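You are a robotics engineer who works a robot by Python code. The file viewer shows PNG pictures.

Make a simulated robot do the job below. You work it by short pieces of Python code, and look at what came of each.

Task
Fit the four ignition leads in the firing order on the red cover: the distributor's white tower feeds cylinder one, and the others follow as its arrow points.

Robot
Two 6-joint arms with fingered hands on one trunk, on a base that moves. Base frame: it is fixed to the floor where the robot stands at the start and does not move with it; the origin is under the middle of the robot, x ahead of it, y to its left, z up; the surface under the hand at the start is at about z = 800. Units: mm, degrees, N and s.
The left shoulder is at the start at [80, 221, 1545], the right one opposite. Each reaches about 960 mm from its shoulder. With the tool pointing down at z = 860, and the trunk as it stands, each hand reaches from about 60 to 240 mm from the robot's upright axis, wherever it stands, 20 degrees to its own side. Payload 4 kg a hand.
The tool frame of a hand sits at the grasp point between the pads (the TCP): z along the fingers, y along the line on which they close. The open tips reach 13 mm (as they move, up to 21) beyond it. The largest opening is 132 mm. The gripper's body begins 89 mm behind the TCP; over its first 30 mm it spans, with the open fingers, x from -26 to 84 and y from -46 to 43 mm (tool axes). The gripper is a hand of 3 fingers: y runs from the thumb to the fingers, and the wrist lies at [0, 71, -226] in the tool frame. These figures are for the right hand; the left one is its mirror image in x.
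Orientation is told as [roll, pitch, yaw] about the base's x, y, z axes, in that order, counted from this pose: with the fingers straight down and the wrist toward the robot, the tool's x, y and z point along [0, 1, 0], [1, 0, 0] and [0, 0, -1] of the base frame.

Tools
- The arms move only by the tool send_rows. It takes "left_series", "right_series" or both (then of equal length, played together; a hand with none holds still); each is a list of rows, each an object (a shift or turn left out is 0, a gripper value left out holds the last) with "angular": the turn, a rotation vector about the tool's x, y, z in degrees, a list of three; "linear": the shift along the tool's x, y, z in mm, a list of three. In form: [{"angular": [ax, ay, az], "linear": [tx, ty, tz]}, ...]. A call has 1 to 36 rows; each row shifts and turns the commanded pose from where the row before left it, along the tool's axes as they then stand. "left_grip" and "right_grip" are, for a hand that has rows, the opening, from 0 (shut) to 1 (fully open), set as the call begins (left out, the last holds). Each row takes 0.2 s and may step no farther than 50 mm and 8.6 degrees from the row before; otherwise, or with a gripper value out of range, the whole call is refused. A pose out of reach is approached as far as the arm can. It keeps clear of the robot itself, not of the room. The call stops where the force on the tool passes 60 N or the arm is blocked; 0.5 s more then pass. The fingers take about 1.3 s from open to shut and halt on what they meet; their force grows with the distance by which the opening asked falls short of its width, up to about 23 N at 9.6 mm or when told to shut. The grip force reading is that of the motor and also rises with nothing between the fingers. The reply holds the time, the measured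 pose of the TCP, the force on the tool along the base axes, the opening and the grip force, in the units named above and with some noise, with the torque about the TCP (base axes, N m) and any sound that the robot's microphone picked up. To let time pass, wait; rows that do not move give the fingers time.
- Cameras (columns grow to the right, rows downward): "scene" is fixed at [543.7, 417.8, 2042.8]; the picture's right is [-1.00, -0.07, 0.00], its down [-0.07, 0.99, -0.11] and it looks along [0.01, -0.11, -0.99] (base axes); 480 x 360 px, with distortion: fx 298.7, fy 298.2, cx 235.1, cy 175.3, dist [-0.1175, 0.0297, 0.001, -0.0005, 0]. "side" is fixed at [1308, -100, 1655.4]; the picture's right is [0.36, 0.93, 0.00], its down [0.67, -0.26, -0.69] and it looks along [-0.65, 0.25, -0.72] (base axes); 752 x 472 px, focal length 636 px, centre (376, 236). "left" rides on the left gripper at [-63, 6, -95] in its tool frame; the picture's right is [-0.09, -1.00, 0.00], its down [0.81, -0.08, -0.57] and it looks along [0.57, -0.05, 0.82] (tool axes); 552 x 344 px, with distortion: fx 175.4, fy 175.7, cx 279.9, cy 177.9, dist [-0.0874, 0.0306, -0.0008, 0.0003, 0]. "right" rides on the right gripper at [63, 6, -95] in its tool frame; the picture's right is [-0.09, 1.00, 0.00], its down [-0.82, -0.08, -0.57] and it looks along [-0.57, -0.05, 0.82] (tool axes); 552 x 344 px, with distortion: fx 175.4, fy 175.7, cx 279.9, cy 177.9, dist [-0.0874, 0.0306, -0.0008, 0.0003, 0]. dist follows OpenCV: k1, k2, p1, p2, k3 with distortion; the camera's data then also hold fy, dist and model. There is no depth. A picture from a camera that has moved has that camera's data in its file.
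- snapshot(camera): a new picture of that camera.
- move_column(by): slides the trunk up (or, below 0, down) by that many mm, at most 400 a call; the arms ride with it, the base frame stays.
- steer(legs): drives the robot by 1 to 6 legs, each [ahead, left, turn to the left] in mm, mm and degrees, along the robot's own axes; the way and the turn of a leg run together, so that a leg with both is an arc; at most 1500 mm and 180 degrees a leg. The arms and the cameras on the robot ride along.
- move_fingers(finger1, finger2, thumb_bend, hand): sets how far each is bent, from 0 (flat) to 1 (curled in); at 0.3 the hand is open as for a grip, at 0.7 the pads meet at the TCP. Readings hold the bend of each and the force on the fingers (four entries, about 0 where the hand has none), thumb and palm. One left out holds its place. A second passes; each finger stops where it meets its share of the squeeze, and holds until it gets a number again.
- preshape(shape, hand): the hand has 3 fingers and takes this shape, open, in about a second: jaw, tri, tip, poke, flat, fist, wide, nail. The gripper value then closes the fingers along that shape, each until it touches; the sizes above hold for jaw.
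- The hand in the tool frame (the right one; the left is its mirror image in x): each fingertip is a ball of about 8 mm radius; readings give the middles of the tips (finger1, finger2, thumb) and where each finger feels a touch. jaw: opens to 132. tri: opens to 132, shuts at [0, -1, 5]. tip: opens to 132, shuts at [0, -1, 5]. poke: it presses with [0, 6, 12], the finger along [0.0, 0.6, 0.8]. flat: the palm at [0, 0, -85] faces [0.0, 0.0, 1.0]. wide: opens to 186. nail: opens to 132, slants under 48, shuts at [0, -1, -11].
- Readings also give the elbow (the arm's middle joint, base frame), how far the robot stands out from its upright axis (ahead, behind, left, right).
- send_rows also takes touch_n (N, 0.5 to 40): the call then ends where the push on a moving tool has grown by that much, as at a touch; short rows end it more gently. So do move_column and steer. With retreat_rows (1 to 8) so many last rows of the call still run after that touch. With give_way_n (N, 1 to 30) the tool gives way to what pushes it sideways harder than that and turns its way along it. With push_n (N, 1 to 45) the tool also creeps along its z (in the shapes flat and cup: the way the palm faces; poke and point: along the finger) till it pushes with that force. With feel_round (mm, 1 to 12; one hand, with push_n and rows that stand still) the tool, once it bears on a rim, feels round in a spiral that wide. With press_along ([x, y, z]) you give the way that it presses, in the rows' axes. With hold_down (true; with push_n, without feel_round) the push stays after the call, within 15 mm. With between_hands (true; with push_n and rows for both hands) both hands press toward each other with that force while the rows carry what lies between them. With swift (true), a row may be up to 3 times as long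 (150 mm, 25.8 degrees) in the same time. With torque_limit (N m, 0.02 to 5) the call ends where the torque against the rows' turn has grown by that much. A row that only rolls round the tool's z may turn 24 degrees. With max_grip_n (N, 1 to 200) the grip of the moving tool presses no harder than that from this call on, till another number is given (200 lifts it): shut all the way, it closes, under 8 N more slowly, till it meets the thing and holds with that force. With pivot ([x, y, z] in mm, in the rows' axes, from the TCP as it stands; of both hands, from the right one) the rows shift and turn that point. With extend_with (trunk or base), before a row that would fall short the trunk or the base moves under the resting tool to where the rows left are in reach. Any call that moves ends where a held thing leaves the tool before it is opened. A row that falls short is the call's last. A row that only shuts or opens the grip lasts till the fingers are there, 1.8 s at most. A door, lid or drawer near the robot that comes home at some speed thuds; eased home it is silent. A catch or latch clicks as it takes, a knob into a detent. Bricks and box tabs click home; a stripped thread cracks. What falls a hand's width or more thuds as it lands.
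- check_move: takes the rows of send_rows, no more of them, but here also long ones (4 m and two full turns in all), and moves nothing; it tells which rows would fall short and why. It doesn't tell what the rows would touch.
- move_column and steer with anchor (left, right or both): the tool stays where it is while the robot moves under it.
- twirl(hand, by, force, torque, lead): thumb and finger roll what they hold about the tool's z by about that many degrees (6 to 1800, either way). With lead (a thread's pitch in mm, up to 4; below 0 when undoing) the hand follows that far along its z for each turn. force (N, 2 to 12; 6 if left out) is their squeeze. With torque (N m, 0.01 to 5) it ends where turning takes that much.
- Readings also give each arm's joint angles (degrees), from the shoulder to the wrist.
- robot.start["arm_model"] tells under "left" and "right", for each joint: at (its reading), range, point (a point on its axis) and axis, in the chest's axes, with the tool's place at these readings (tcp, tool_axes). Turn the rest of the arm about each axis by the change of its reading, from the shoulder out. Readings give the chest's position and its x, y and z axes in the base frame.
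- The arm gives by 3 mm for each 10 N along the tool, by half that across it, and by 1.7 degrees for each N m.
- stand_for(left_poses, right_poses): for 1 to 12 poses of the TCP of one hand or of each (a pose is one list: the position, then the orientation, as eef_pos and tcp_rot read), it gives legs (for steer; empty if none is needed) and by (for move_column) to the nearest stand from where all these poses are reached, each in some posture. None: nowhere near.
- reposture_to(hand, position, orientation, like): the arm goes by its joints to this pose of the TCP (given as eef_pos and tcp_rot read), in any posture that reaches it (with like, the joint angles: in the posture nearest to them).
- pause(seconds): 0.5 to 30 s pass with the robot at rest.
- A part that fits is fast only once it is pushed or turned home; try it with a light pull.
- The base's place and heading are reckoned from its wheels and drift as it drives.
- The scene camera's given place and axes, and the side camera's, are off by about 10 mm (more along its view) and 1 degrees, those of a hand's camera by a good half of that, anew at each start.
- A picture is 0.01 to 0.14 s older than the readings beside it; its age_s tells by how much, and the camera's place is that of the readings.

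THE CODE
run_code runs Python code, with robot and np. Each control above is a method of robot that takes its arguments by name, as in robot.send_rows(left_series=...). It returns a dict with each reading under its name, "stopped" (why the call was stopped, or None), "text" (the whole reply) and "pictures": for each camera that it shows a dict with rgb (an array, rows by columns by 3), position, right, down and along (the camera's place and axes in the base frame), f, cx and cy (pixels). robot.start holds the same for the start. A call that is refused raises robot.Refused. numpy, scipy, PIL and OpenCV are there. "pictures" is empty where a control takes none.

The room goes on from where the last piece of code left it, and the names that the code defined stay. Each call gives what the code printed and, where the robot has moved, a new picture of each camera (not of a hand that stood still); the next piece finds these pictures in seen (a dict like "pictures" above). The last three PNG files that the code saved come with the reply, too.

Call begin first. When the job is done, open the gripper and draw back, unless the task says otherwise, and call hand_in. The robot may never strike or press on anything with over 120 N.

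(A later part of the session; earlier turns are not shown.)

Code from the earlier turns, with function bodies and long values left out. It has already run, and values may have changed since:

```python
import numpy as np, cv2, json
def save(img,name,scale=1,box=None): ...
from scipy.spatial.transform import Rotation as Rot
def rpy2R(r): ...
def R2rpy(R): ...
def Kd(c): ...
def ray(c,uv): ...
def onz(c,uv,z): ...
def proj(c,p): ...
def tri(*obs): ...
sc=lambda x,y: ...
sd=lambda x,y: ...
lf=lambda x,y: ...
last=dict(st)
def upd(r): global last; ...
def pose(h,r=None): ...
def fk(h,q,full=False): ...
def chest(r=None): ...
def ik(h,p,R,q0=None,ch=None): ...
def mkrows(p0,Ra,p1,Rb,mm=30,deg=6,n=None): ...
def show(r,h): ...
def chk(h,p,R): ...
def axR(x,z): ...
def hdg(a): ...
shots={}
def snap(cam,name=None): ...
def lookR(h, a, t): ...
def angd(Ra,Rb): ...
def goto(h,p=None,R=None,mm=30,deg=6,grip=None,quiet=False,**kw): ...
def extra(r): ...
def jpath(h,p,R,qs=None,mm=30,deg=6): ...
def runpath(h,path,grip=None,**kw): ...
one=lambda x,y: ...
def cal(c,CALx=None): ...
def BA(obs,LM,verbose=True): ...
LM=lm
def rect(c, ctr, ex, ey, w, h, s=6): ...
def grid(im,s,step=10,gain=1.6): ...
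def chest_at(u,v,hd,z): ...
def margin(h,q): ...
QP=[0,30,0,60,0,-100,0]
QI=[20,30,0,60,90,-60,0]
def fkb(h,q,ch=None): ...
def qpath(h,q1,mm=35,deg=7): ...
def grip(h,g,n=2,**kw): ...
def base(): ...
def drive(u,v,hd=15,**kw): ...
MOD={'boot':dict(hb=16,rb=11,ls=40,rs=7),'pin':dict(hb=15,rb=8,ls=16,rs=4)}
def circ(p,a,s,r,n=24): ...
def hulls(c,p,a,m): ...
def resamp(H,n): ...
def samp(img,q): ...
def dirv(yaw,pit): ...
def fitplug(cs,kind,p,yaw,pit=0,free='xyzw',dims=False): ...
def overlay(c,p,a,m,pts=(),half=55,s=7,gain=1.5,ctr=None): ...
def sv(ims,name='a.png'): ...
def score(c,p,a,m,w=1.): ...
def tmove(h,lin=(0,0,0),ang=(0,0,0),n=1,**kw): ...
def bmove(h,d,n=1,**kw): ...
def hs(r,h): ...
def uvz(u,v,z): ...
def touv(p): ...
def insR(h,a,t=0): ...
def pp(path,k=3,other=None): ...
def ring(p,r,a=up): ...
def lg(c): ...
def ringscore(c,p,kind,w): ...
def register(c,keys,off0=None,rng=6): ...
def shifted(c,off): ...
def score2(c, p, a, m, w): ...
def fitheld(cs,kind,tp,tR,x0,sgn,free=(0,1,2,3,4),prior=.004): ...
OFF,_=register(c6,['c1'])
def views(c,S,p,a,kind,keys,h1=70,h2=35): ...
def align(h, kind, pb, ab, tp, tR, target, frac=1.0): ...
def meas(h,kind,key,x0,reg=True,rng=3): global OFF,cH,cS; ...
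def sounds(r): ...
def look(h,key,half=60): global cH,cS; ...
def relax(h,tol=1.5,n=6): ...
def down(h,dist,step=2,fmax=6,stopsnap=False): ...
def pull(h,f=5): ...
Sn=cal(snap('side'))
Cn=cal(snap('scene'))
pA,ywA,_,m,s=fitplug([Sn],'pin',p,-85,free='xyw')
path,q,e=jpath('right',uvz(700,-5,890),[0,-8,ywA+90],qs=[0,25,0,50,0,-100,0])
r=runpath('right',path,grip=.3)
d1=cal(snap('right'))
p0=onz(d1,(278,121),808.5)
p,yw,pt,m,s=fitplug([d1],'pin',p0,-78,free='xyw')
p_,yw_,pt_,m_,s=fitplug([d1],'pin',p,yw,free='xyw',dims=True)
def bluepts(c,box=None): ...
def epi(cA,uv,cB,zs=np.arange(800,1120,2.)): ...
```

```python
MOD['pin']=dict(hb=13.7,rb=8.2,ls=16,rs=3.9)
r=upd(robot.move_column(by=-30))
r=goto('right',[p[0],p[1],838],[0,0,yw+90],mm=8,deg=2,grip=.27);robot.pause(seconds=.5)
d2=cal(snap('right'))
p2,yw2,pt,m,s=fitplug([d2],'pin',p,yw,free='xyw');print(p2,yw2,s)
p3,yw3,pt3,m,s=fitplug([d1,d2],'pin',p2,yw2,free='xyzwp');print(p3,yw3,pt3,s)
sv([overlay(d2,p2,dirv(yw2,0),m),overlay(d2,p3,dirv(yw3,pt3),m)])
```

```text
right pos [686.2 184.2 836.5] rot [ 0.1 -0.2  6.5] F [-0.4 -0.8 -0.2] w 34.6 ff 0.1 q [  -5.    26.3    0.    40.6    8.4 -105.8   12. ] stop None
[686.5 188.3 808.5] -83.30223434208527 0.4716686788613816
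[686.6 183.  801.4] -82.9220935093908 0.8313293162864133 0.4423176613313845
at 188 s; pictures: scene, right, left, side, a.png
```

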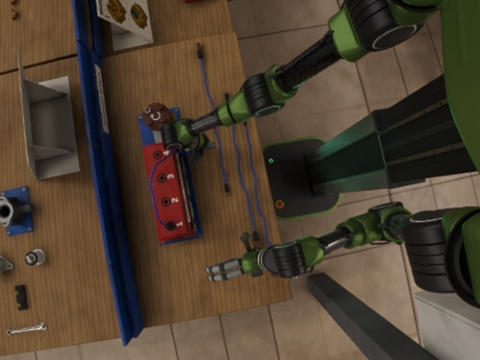

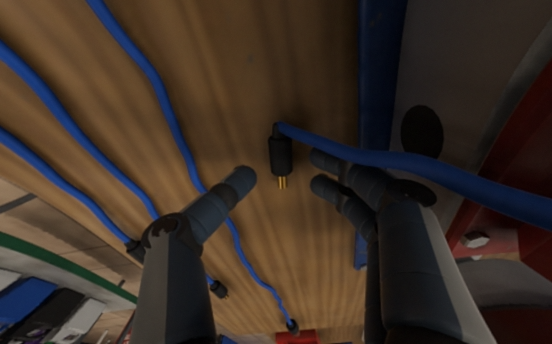

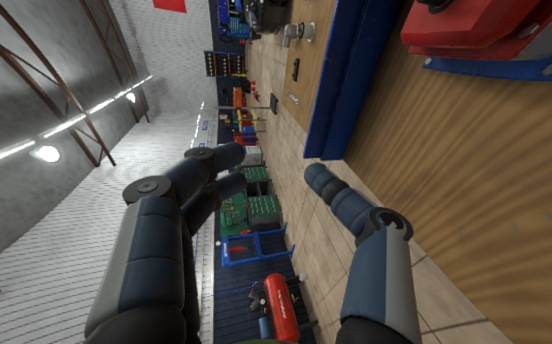

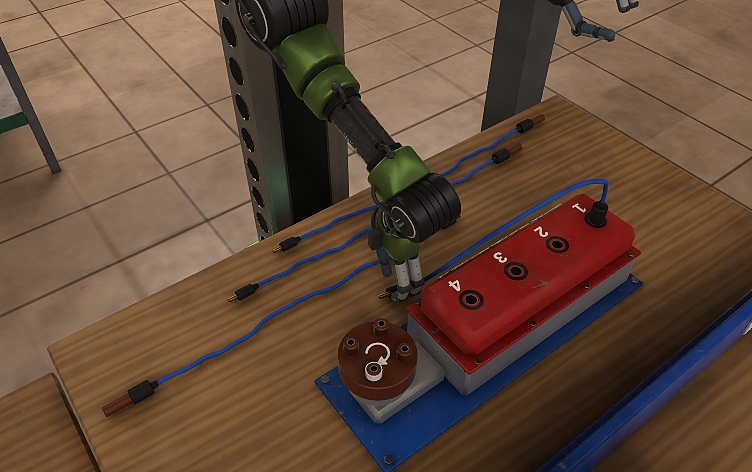

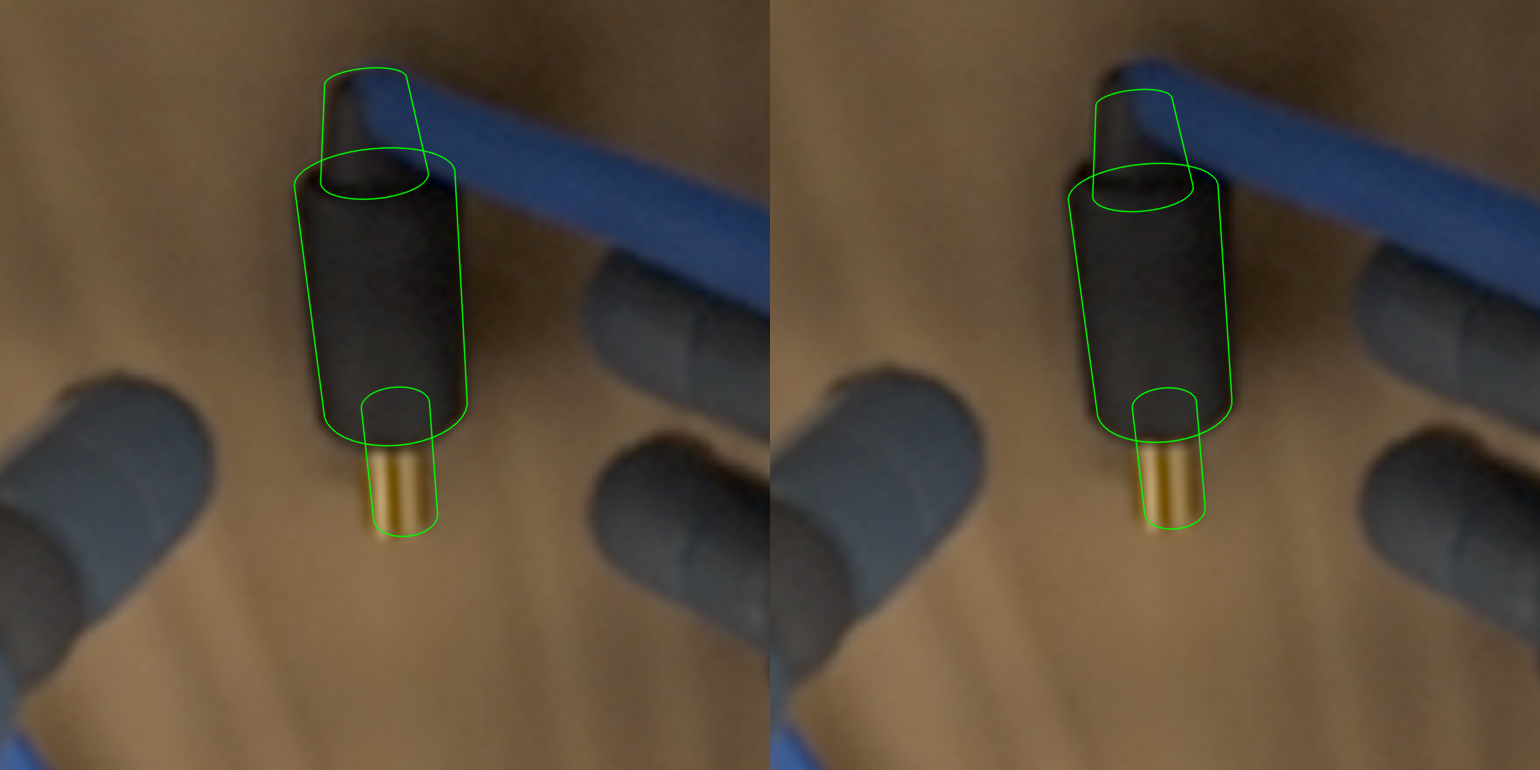

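```python
MOUNT={}
for h in('left','right'):
    cs=[c for c in shots.values() if c['cam']==h and 'tcp' in c]
    ps=np.array([c['tcp'][1].T@(c['position']-c['tcp'][0]) for c in cs])
    Rm=Rot.from_matrix([c['tcp'][1].T@np.stack([c['right'],c['down'],c['along']],1) for c in cs]).mean().as_matrix()
    MOUNT[h]=(ps.mean(0),Rm);print(h,len(cs),ps.mean(0),ps.std(0))
def hsnap(h,n=4):
    # picture with the tool pose averaged over several readings, camera placed by the mean mount
    ps=[];Rs=[];ims=[]
    for i in range(n):
        c=snap(h);M=np.stack([c['right'],c['down'],c['along']],1)
        Rs.append(c['tcp'][1]);ps.append(c['tcp'][0]);ims.append(c['rgb'].astype('f4'))
        Rt=M@MOUNT[h][1].T;Rs.append(Rt);ps.append(c['position']-Rt@MOUNT[h][0])
    tp=np.mean(ps,0);tR=Rot.from_matrix(Rs).mean().as_matrix()
    c['tcp']=(tp,tR);c['position']=tp+tR@MOUNT[h][0];c['right'],c['down'],c['along']=(tR@MOUNT[h][1]).T
    c['rgb']=np.clip(np.mean(ims,0)+.5,0,255).astype('u1')
    last[h+'_eef_pos']=list(tp);last[h+'_tcp_rot']=list(R2rpy(tR))
    return cal(c)
def tipsdots(c,h):
    tp,tR=c['tcp'];out=[]
    for f in last[h+'_fingertips']:
        q=tp+tR@np.array(f);v=q-c['position'];out.append(ring(q,8,v/np.linalg.norm(v)))
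    return out
def attable(h,kind,p,yw):
    c=hsnap(h);tp,tR=c['tcp']
    p4,yw4,pt,m,s=fitplug([c],kind,p,yw,free='xyw')
    print('plug',p4,yw4,'in tool',tR.T@(p4-tp),tR.T@dirv(yw4,0)*100,'tcp',tp)
    sv([overlay(c,p4,dirv(yw4,0),m,pts=tipsdots(c,h),half=60,s=8,gain=1.9)])
    return p4,yw4
r=goto('right',[686.3,187,820],[0,0,6.6],mm=6)
r=goto('right',[686.3,187,808],[0,0,6.6],mm=2,touch_n=3);hs(r,'right')
p4,yw4=attable('right','pin',[686.3,188,808.5],-83.3)
```

```text
left 15 [-63.4   5.4 -95.1] [1.1 1.1 0.8]
right 10 [ 63.1   5.1 -94.5] [1.7 0.8 1.2]
right pos [685.9 187.9 821.1] rot [0.  0.3 6.5] F [ 0.  -0.4  1.1] w 34.6 ff 0.1 q [  -5.3   30.5    0.    30.2    8.5 -100.    11.4] stop None
right pos [686.1 187.7 815.2] rot [0.  0.  6.5] F [0.  0.4 1.9] w 35.3 ff 0.0 q [ -5.3  31.7   0.   26.9   8.3 -97.6  11.1] stop stopped in row 5 (right hand): the force on the tool changed by as much as was asked; the commanded pose now lies on the row's line, as far along as the tool got
 w 35.3 ff [0.2, 0.9, 0.0, 0.0, 0.3, 0.1] tips [[11.9, 25.9, 4.9], [-11.4, 25.7, 5.6], [-0.1, -26.7, 3.9]] [None, [-10.7, 25.0, 14.1], [0.7, -28.6, 14.8]]
plug [686.1 186.6 808.5] -83.13961090431519 in tool [-0.2  0.   6.3] [-100.     0.6    0. ] tcp [686.  186.8 814.8]
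at 191 s; pictures: scene, right, side, a.png
```

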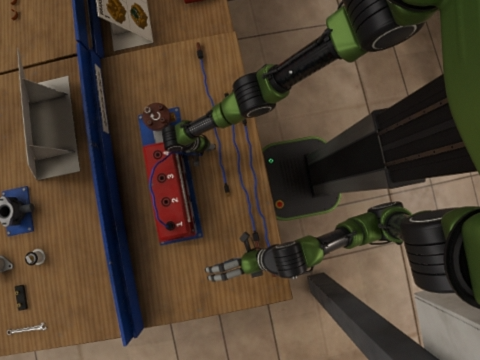

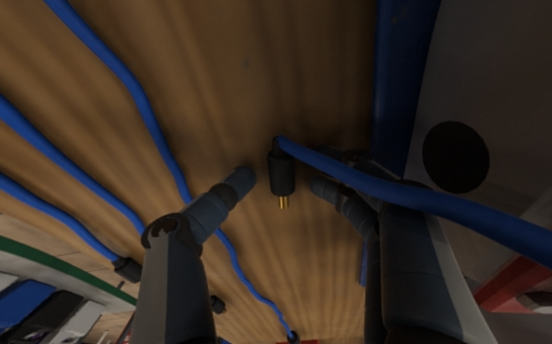

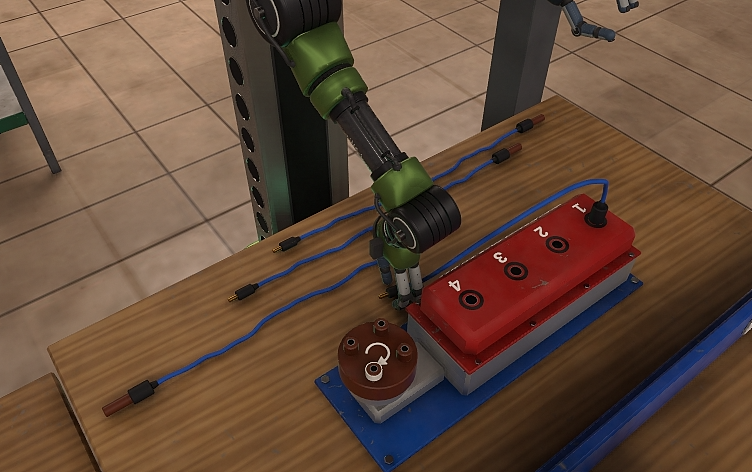

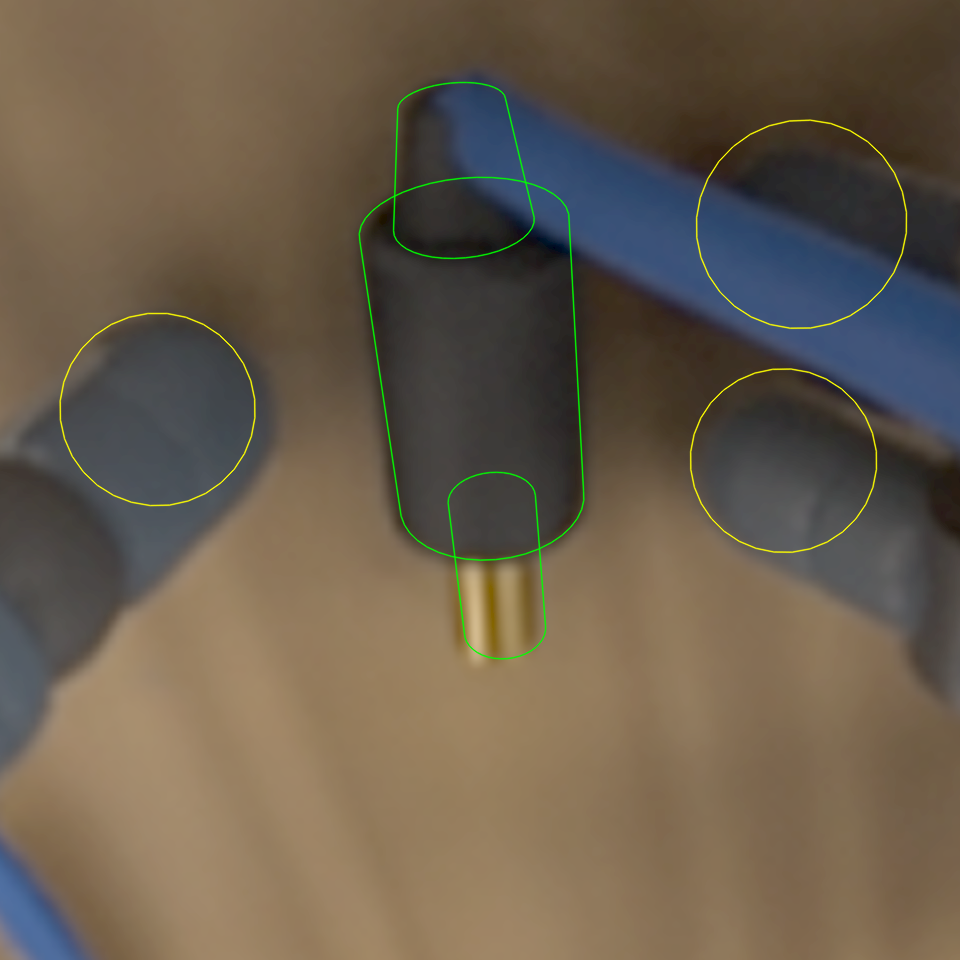

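```python
r=tmove('right',(1.2,0,0))
r=grip('right',0,6,max_grip_n=6,push_n=2);show(r,'right');hs(r,'right')
r=grip('right',0,3,max_grip_n=18);show(r,'right');hs(r,'right')
r=upd(robot.move_column(by=25));show(r,'right');hs(r,'right')
c=hsnap('right');tp,tR=c['tcp']
pb,ab,xb=fitheld([c],'pin',tp,tR,[0,0,5.5,0,0],-1,free=(0,1,3));print(xb)
sv([overlay(c,pb,ab,MOD['pin'],pts=tipsdots(c,'right'),half=60,s=8,gain=1.9)])
```

```text
right pos [686.4 189.1 816. ] rot [0.  0.  6.5] F [-0.7  0.4  0. ] w 10.5 ff 6.2 q [ -5.4  32.1   0.   26.2   8.4 -97.3  11.1] stop None
 w 10.5 ff [3.6, 3.7, 0.0, 0.0, 7.8, 0.1] tips [[11.6, 13.4, 6.0], [-12.0, 13.7, 5.5], [-0.2, -14.6, 3.3]] [[11.3, 8.4, 5.1], [-11.4, 8.7, 5.8], [0.0, -8.8, 4.7]]
right pos [686.7 189.3 815.7] rot [ 0.  -0.1  6.6] F [ 0.3  0.5 -0.8] w 11.5 ff 18.1 q [ -5.4  32.1   0.   26.2   8.4 -97.3  11.1] stop None
 w 11.5 ff [9.8, 9.4, 0.0, 0.0, 19.1, 0.0] tips [[11.8, 13.4, 4.6], [-12.0, 14.7, 5.1], [0.4, -13.8, 3.5]] [[10.3, 8.1, 5.2], [-12.1, 8.5, 5.0], [-0.2, -7.5, 3.5]]
right pos [686.1 189.  838.6] rot [ 0.  -0.1  6.5] F [-0.5  0.4  0. ] w 11.5 ff 17.8 q [ -5.4  32.5   0.   25.2   8.4 -96.6  11. ] stop None
 w 11.5 ff [9.4, 9.5, 0.1, 0.0, 19.1, 0.1] tips [[11.8, 13.4, 4.6], [-12.0, 14.7, 5.1], [0.4, -13.8, 3.5]] [[10.4, 8.3, 4.4], [-12.3, 8.8, 4.5], [-0.5, -8.3, 3.6]]
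[-1.7  0.8  5.5  2.8  0. ]
at 195 s; pictures: scene, right, left, side, a.png
```

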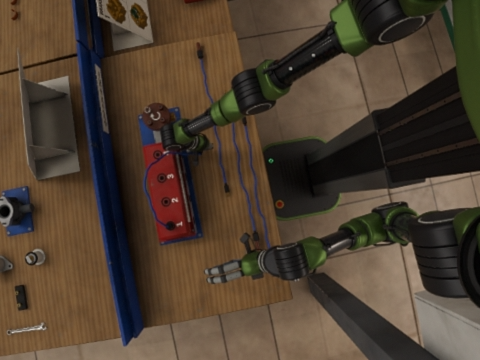

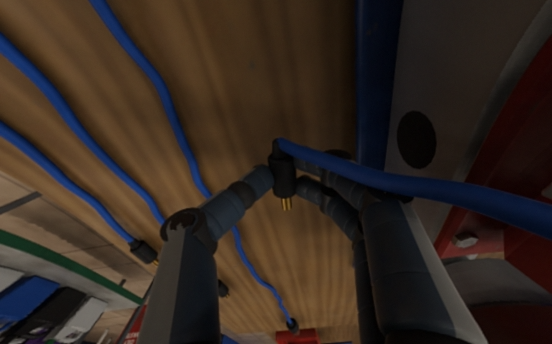

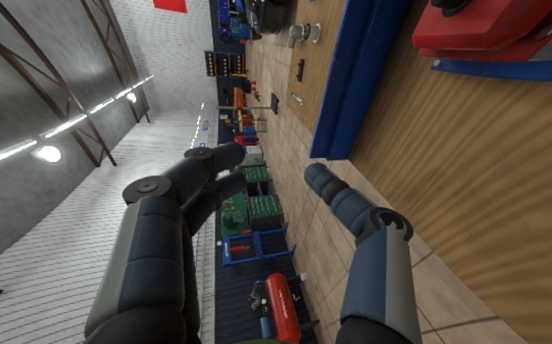

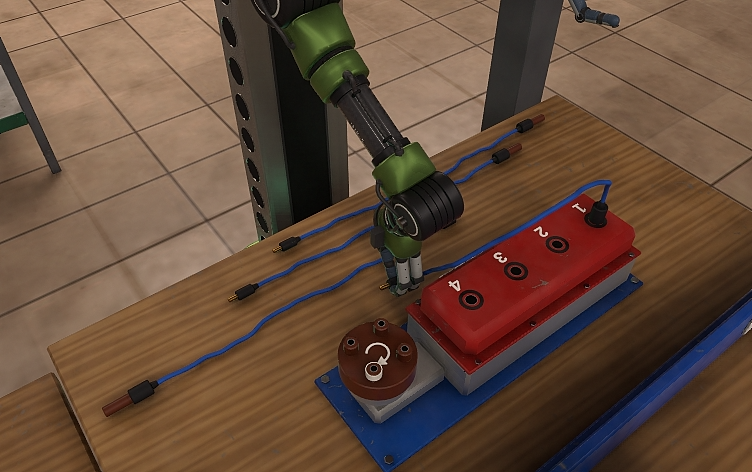

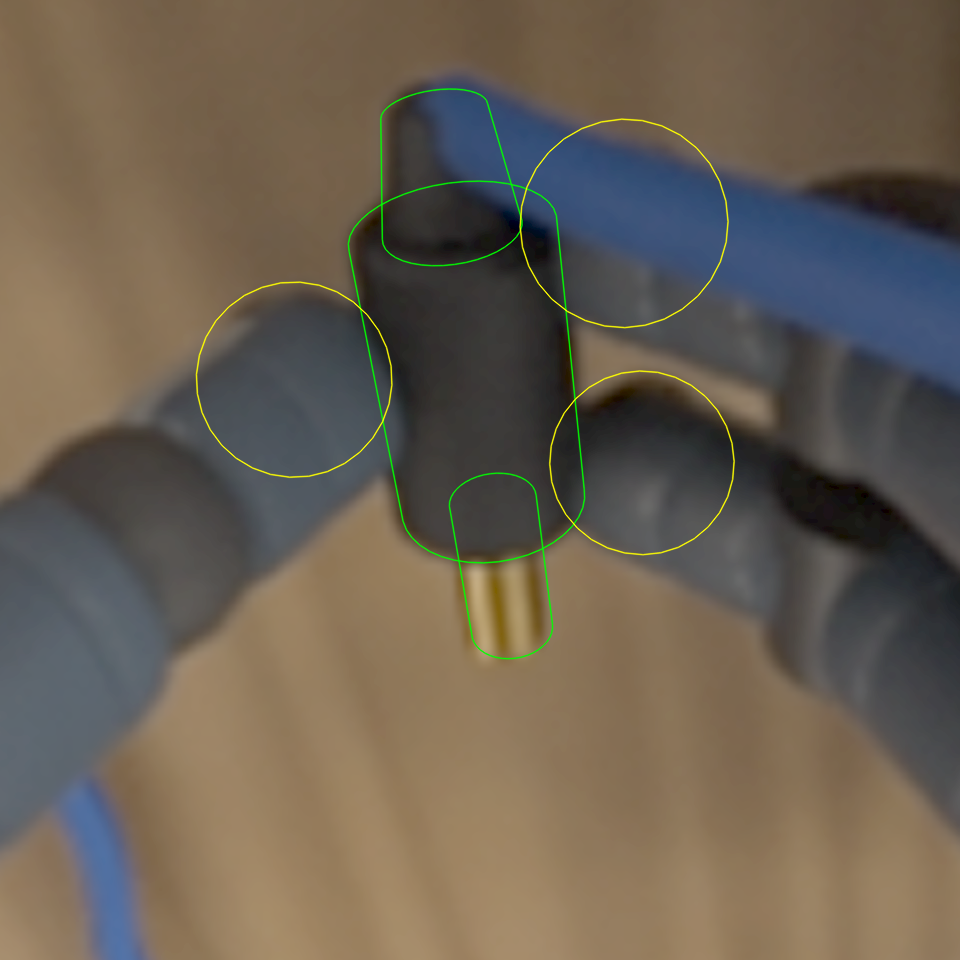

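```python
r=grip('right',0,2,max_grip_n=200);hs(r,'right')
r=goto('right',uvz(690,0,870),[0,-3,6.5],mm=8)
path,q,e=jpath('right',uvz(700,-70,1080),insR('right',35),qs=QI,mm=16,deg=3.5);print(q,e);pp(path,4,LM['c1']+[0,0,40])
assert e<1 and min(a[2] for a,_ in path)>850 and max(touv(a)[0] for a,_ in path if a[2]<1000)<735
r=runpath('right',path);hs(r,'right')
```

```text
w 11.6 ff [11.6, 11.5, 0.1, 0.0, 23.4, 0.0] tips [[11.8, 13.4, 4.6], [-12.0, 14.7, 5.1], [0.4, -13.8, 3.5]] [[11.6, 8.3, 4.8], [-12.1, 9.1, 4.9], [0.5, -8.1, 4.1]]
right pos [667.  178.8 871.3] rot [-0.2 -2.8  6.6] F [ 1.1 -0.6 -0.2] w 11.6 ff 23.0 q [  -5.3   18.     0.    55.9    8.2 -110.3   13.3] stop None
[ 34.4 -10.7   0.   86.2  88.6 -95.1 -14.5] 2.733522961776596e-13
  uvz [690.5   0.1 871.3] x [-11.5  99.3  -0.3] z [  4.9   0.2 -99.9] 348
  uvz [682.9  10.  868.4] x [-2.4 98.1 19.4] z [  4.6  19.5 -98. ] 345
  uvz [681.1  18.7 875.1] x [ 6.4 92.2 38.3] z [  8.5  37.7 -92.2] 337
  uvz [684.2  23.7 890.9] x [13.7 82.1 55.5] z [ 16.4  53.4 -83. ] 327
  uvz [690.5  22.7 914.7] x [18.6 68.6 70.3] z [ 27.3  65.2 -70.8] 319
  uvz [698.   14.3 945.6] x [20.3 52.8 82.5] z [ 40.3  72.2 -56.2] 318
  uvz [704.2  -2.2 982. ] x [18.3 36.  91.5] z [ 54.1  74.  -40. ] 328
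  uvz [ 706.6  -26.6 1022.5] x [12.6 19.5 97.3] z [ 67.4  70.3 -22.8] 351
  uvz [ 703.   -58.2 1065.4] x [ 3.6  4.5 99.8] z [78.7 61.4 -5.6] 389
  uvz [ 700.  -70. 1080.] x [ -0.  -0. 100.] z [81.9 57.4 -0. ] 404
right pos [668.1 193.7 941.8] rot [ 55.4  -3.8 -25.7] F [-0.2  0.   0.2] w 0.0 ff 11.4 q [  18.6    0.7    0.    73.8   55.7 -101.7   -4.1] stop stopped in row 22 (right hand): the held thing left the tool; the commanded pose is now the measured one
MISSED [ -26.2   80.1 -138.2] 44.449837314136346 ["right joints allow a turn about the tool's z of: [170.0, -170.0]", 'heard: thud', 'stopped in row 22 (right hand): the held thing left the tool; the commanded pose is now the measured one']
 w 0.0 ff [0.0, 0.1, 0.0, 0.1, 0.0, 0.1] tips [[12.0, 4.5, 6.7], [-11.8, 5.9, 5.3], [0.1, -6.8, 3.6]] None
at 202 s; pictures: scene, right, side
```

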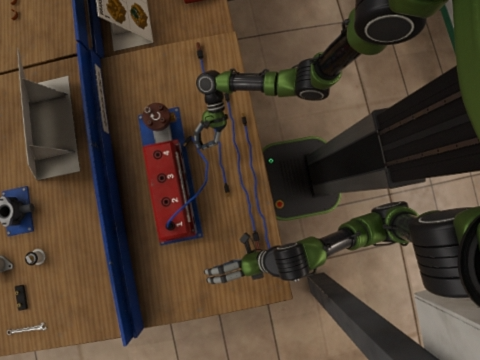

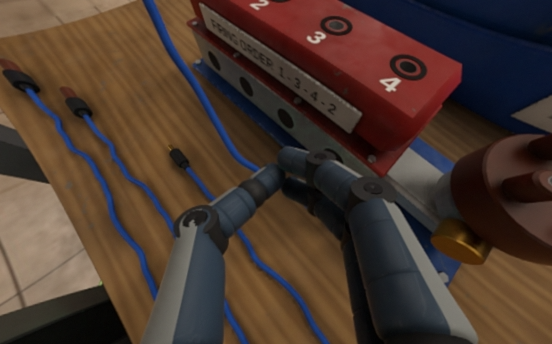

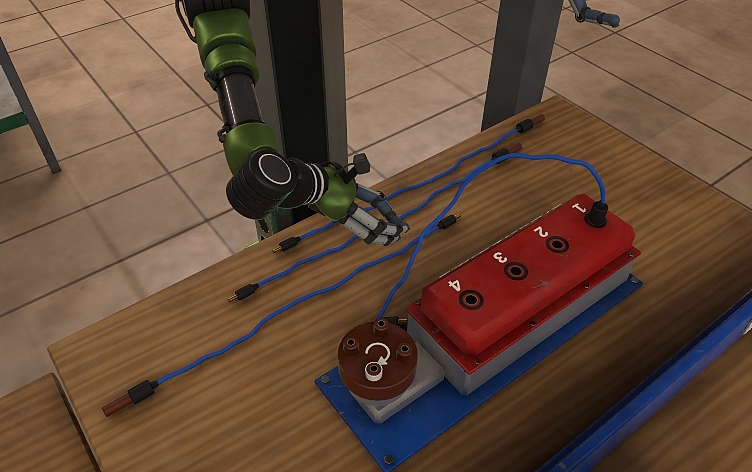

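```python
r=grip('right',.5,4)
r=goto('right',uvz(670,-40,965),None,mm=10)
c=hsnap('right');Sn=cal(snap('side'));Cn=cal(snap('scene'))
save(c['rgb'],'a.png',3)
sv([overlay(Sn,None,None,None,half=50,s=8,ctr=(395,315)),overlay(Cn,None,None,None,half=40,s=10,ctr=(190,150))],'b.png')
```

```text
right pos [657.7 135.3 965.4] rot [ 55.4  -3.8 -25.6] F [ 0.6 -0.2 -0.4] w 65.6 ff 0.1 q [  28.    -0.7    0.    79.6   52.9 -111.8   -6. ] stop None
at 208 s; pictures: scene, right, side, a.png, b.png
```

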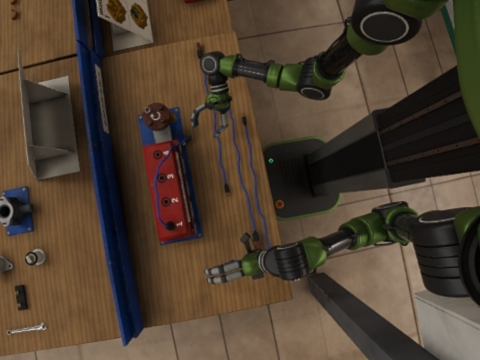

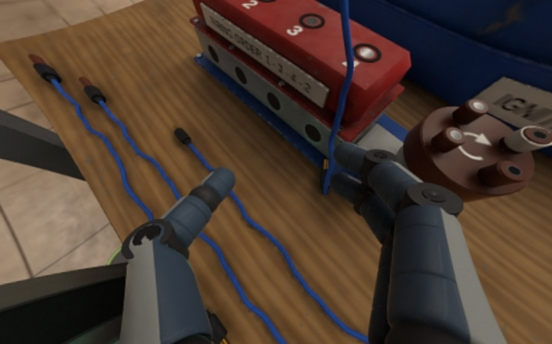

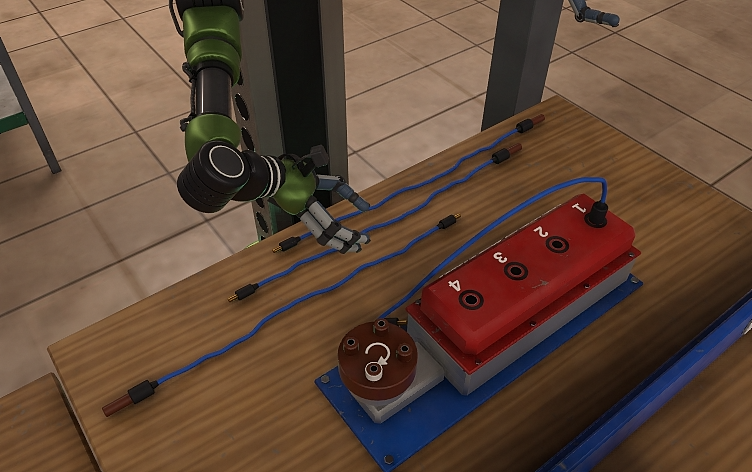

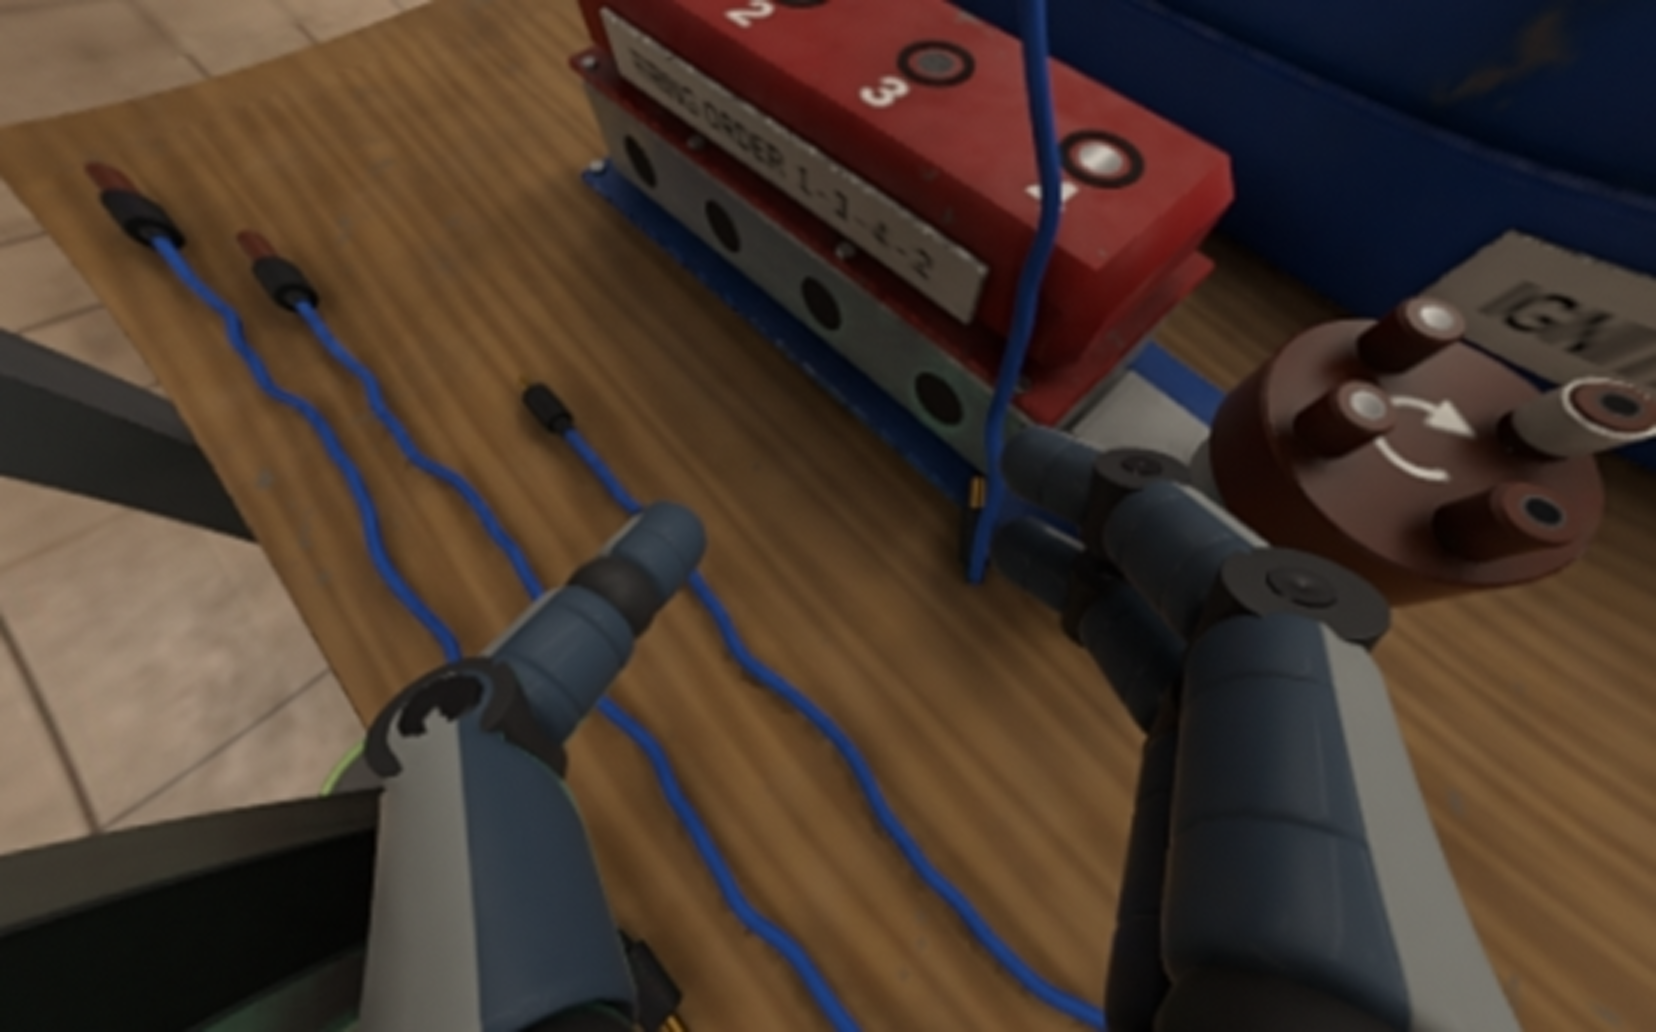

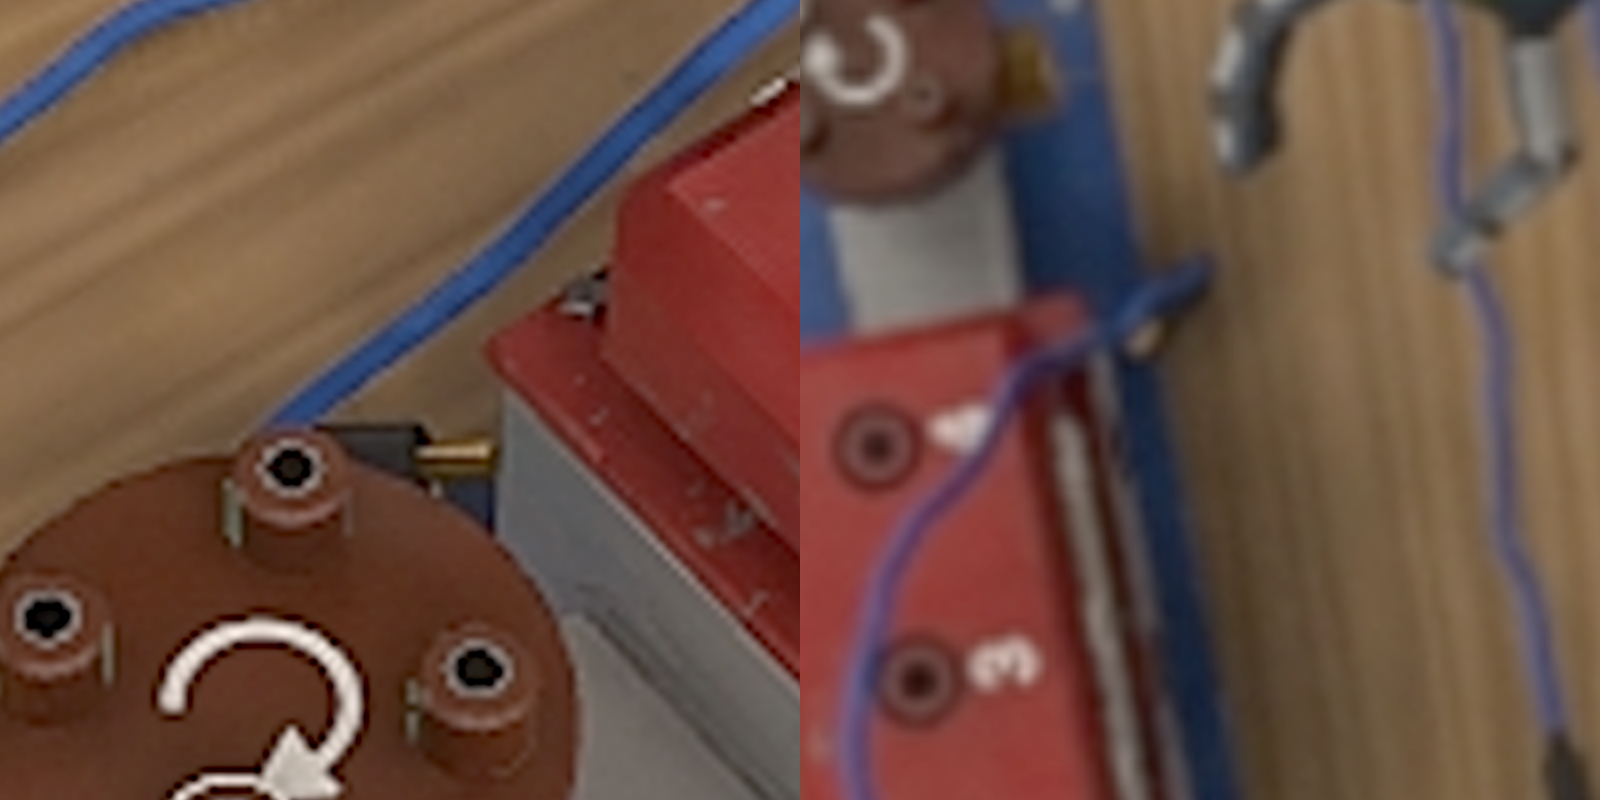

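```python
OFF,s_=register(c,['c3','c4'],off0=[0,0,0]);print(OFF,s_,register(c,['t3','t4'],off0=OFF,rng=3))
Ss=shifted(Sn,OFF);Cs=shifted(Cn,OFF)
def epi(cA,uv,cB,zs=np.arange(802,1040,1.5)):
    pts=np.array([onz(cA,uv,z) for z in zs]);q=proj(cB,pts);im=cB['rgb'].astype('f4');col=samp(im,q)
    b=(col[:,2]-col[:,0]);idx=[i for i in range(1,len(b)-1) if b[i]>30 and b[i]>=b[i-1] and b[i]>b[i+1]]
    return [(touv(pts[i]).round(0).tolist(),int(b[i])) for i in idx]
for uv in[(977,570),(990,500),(997,420),(1020,330),(1050,220),(1040,100),(1035,10)]:print(uv,epi(c,lf(*uv),Ss))
print('pin tip',touv(tri((c,lf(977,478)),(Ss,(345+497/8-.5,265+455/8-.5)))[0]))
print('pin base',touv(tri((c,lf(975,510)),(Ss,(345+420/8-.5,265+455/8-.5)))[0]))
print('cover corner',touv(onz(c,lf(1097,268),935.5)),'flange',[touv(a) for a in tri((c,lf(1037,430)),(Ss,(345+485/8,265+350/8)))[:1]])
```

```text
[-4.2 -5.5  0. ] 0.31115877628326416 (array([-5.3, -0.6,  0. ]), np.float64(0.7905750870704651))
(977, 570) [([704.0, -64.0, 914.0], 77), ([671.0, -66.0, 997.0], 69)]
(990, 500) [([758.0, -45.0, 853.0], 60), ([718.0, -53.0, 928.0], 76), ([678.0, -61.0, 1003.0], 72)]
(997, 420) [([771.0, -27.0, 884.0], 61), ([730.0, -40.0, 943.0], 76), ([701.0, -49.0, 985.0], 73), ([685.0, -54.0, 1009.0], 62)]
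(1020, 330) [([785.0, -15.0, 918.0], 69), ([745.0, -30.0, 960.0], 69), ([712.0, -42.0, 996.0], 72)]
(1050, 220) [([950.0, 58.0, 834.0], 56), ([799.0, -4.0, 949.0], 77), ([758.0, -20.0, 980.0], 78), ([725.0, -34.0, 1006.0], 69), ([702.0, -44.0, 1024.0], 64)]
(1040, 100) [([1096.0, 166.0, 805.0], 38), ([1089.0, 162.0, 810.0], 75), ([1084.0, 160.0, 812.0], 75), ([965.0, 99.0, 882.0], 55), ([957.0, 95.0, 886.0], 52), ([808.0, 18.0, 973.0], 89), ([767.0, -4.0, 997.0], 72), ([734.0, -21.0, 1016.0], 64), ([708.0, -34.0, 1032.0], 64)]
(1035, 10) [([1094.0, 192.0, 856.0], 77), ([977.0, 125.0, 912.0], 61), ([815.0, 32.0, 988.0], 71), ([774.0, 8.0, 1008.0], 73), ([739.0, -12.0, 1024.0], 69), ([710.0, -29.0, 1038.0], 71)]
pin tip [776.2 -31.  826.8]
pin base [764.4 -41.2 822. ]
cover corner [810.2 -22.4 935.5] flange [array([784.6, -41.8, 876.9])]
at 208 s; pictures: none, as the robot has not moved
```

```python
cp_=uvz(782,-17,912);cd=uvz(.38,.32,.87);cd/=np.linalg.norm(cd)
Rg=axR(cd,hdg(20));print(R2rpy(Rg),Rg[:,2])
pre=cp_-Rg[:,2]*55
path,q,e=jpath('right',pre,Rg,mm=12,deg=4);print(q,e,ik('right',cp_,Rg,q));pp(path)
assert e<1 and max(touv(a)[0] for a,_ in path)<745
r=runpath('right',path,grip=.3)
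e1=hsnap('right');Sn=cal(snap('side'));Ss=shifted(Sn,OFF)
save(e1['rgb'],'a.png',3)
```

```text
[ 66.1 -18.2 -70. ] [ 0.9  0.2 -0.4]
[  4.7 -13.2   0.   81.6  68.9 -42.7   0.3] 4.501674371443527e-13 (array([  4.3,  -3.9,   0. ,  68.7,  72.6, -41.2,  -4.5]), np.float64(4.1421975864104567e-13))
  uvz [670.3 -40.3 965. ] x [19.6 53.7 82. ] z [ 39.   72.5 -56.8] 
  uvz [697.4 -22.  953.5] x [19.6 52.1 83.1] z [ 52.9  65.7 -53.7] 
  uvz [722.2  -7.7 944.1] x [21.2 49.2 84.4] z [ 68.5  54.2 -48.7] 
  uvz [734.3  -4.6 938.2] x [24.1 45.5 85.7] z [ 80.9  39.4 -43.7] 
  uvz [732.6 -12.5 933.8] x [27.8 41.3 86.7] z [ 89.4  21.9 -39.1] 
  uvz [731.3 -14.5 933.2] x [28.4 40.7 86.8] z [ 90.2  19.4 -38.5] 
right pos [710.  174.1 933.9] rot [ 65.8 -18.5 -69.9] F [ 0.6 -0.4  0.3] w 38.5 ff 0.1 q [  5.  -14.    0.   82.5  68.5 -42.9   0.3] stop None
at 211 s; pictures: scene, right, side, a.png
```

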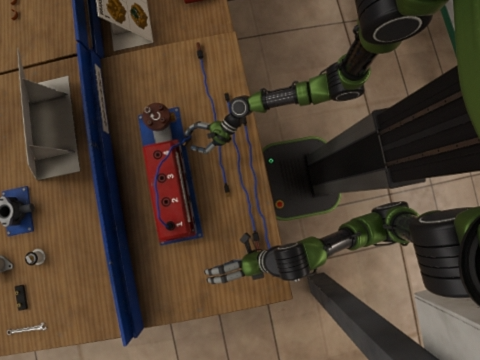

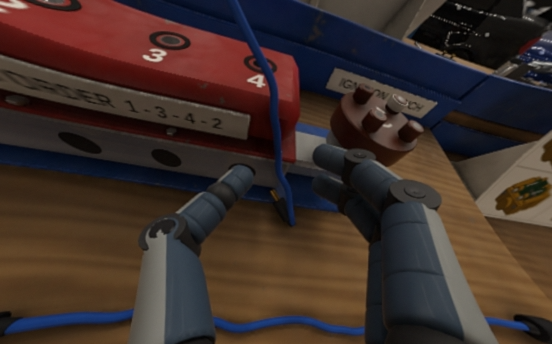

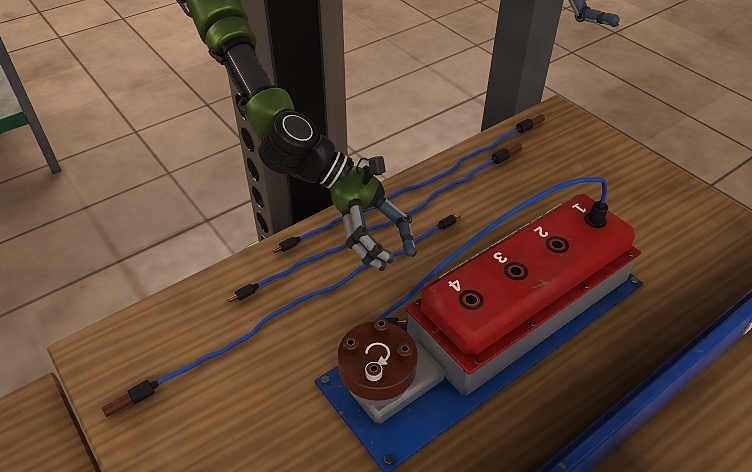

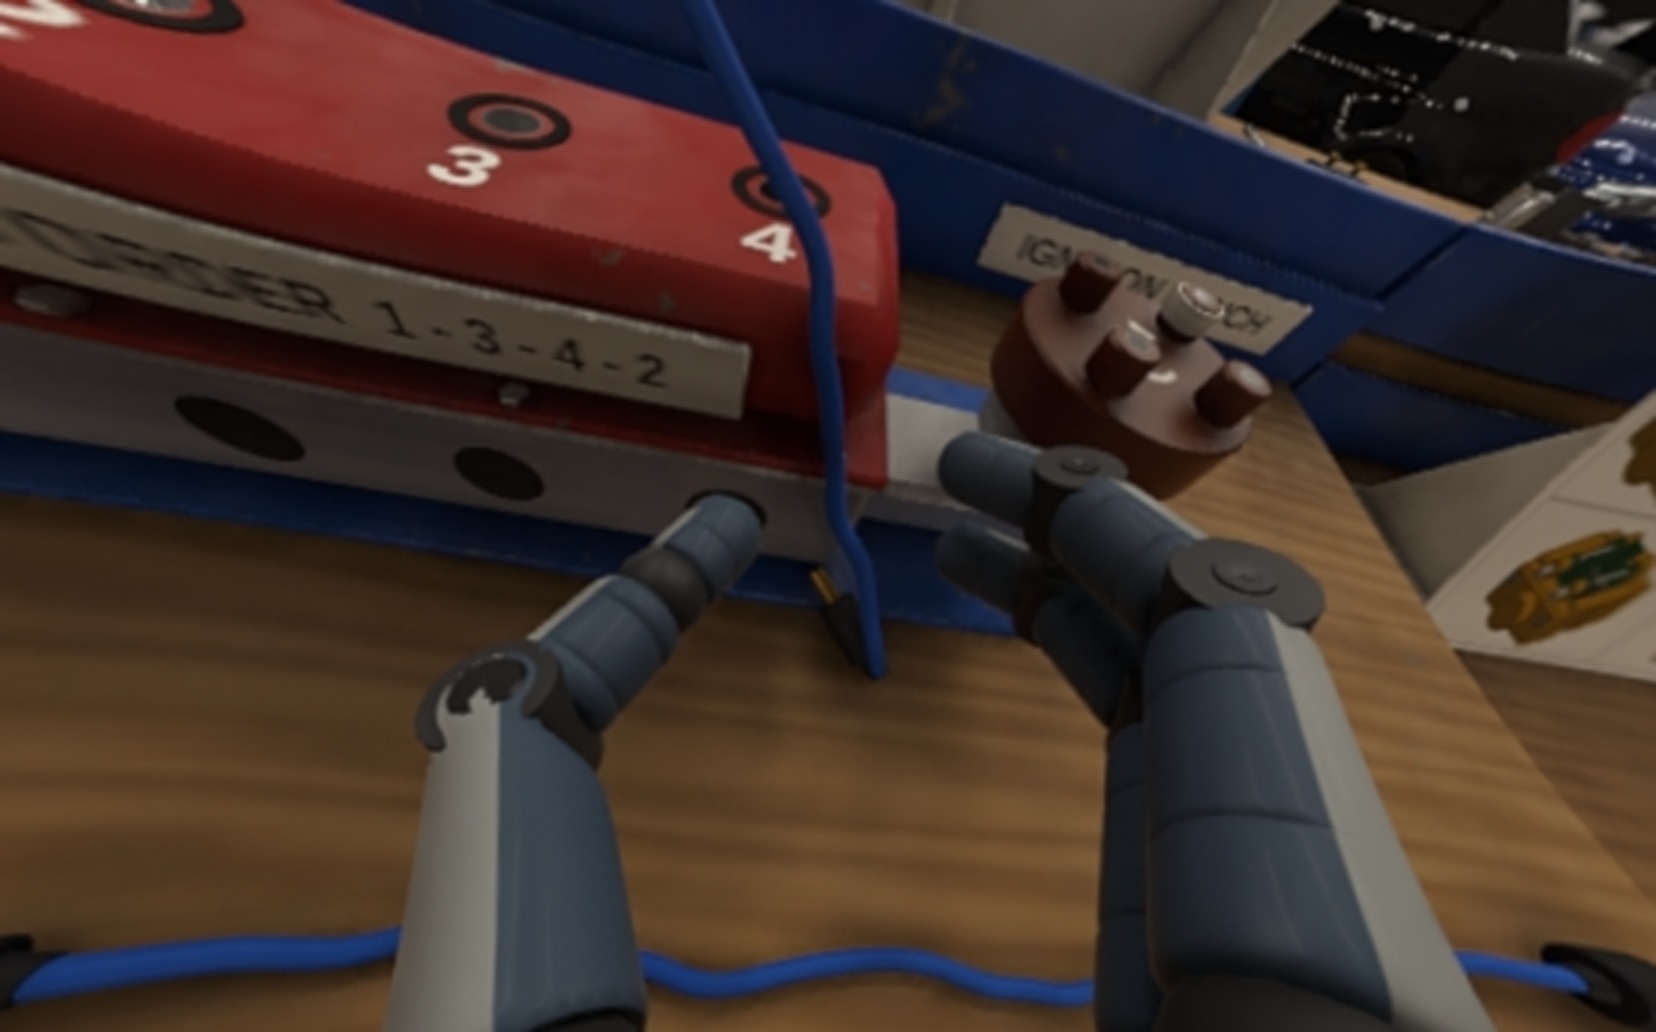

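```python
tp,tR=e1['tcp']
def epit(cA,uv,cB,tp,tR,ds=np.arange(60,330,1.)):
    o,v=ray(cA,uv);pts=o+ds[:,None]*v;col=samp(cB['rgb'].astype('f4'),proj(cB,pts))
    b=(col[:,2]-col[:,0]);idx=[i for i in range(1,len(b)-1) if b[i]>40 and b[i]>=b[i-1] and b[i]>b[i+1]]
    return [((tR.T@(pts[i]-tp)).round(1).tolist(),int(b[i])) for i in idx]
for uv in[(817,260),(825,350),(832,430),(838,510)]:print(uv,epit(e1,lf(*uv),Ss,tp,tR,np.arange(120,230,1.)))
```

```text
(817, 260) [([46.0, -2.7, 54.1], 92)]
(825, 350) [([23.1, -3.0, 54.6], 71)]
(832, 430) [([-1.1, -3.3, 55.5], 69)]
(838, 510) [([-30.4, -4.0, 56.8], 67)]
at 211 s; pictures: none, as the robot has not moved
```

```python
r=tmove('right',(0,-3.3,52),n=9,touch_n=3,right_grip=.2);show(r,'right')
assert not r['stopped']
r=grip('right',0,6,max_grip_n=8);show(r,'right');hs(r,'right')
e2=hsnap('right',1)
p0,Ra=pose('right')
r=goto('right',p0+uvz(-60,10,30),None,mm=6);hs(r,'right')
e3=hsnap('right',1);sv([cv2.resize(x['rgb'],None,fx=1.6,fy=1.6) for x in(e2,e3)])
```

```text
right pos [755.7 189.  911.9] rot [ 65.9 -18.6 -69.8] F [-0.2  0.1  0.6] w 26.8 ff 0.1 q [  3.7  -5.2   0.   70.4  72.1 -40.7  -3.8] stop None
right pos [755.4 188.9 912.1] rot [ 65.9 -18.5 -69.8] F [-0.5 -0.7  0.1] w 0.1 ff 7.8 q [  3.7  -5.2   0.   70.4  72.1 -40.8  -3.8] stop None
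 w 0.1 ff [0.0, 0.0, 0.1, 0.0, 0.0, 0.1] tips [[11.7, 7.3, 7.2], [-12.1, 7.8, 7.1], [0.0, -11.4, 5.9]] None
right pos [695.7 182.7 942.5] rot [ 65.9 -18.5 -69.8] F [-0.4 -0.1  0.3] w 0.1 ff 7.7 q [  2.7 -16.4   0.   86.2  67.2 -41.4   3.2] stop None
 w 0.1 ff [0.1, 0.0, 0.1, 0.0, 0.1, 0.0] tips [[11.7, 7.3, 7.2], [-12.1, 7.8, 7.1], [0.0, -11.4, 5.9]] None
at 219 s; pictures: scene, right, side, a.png
```

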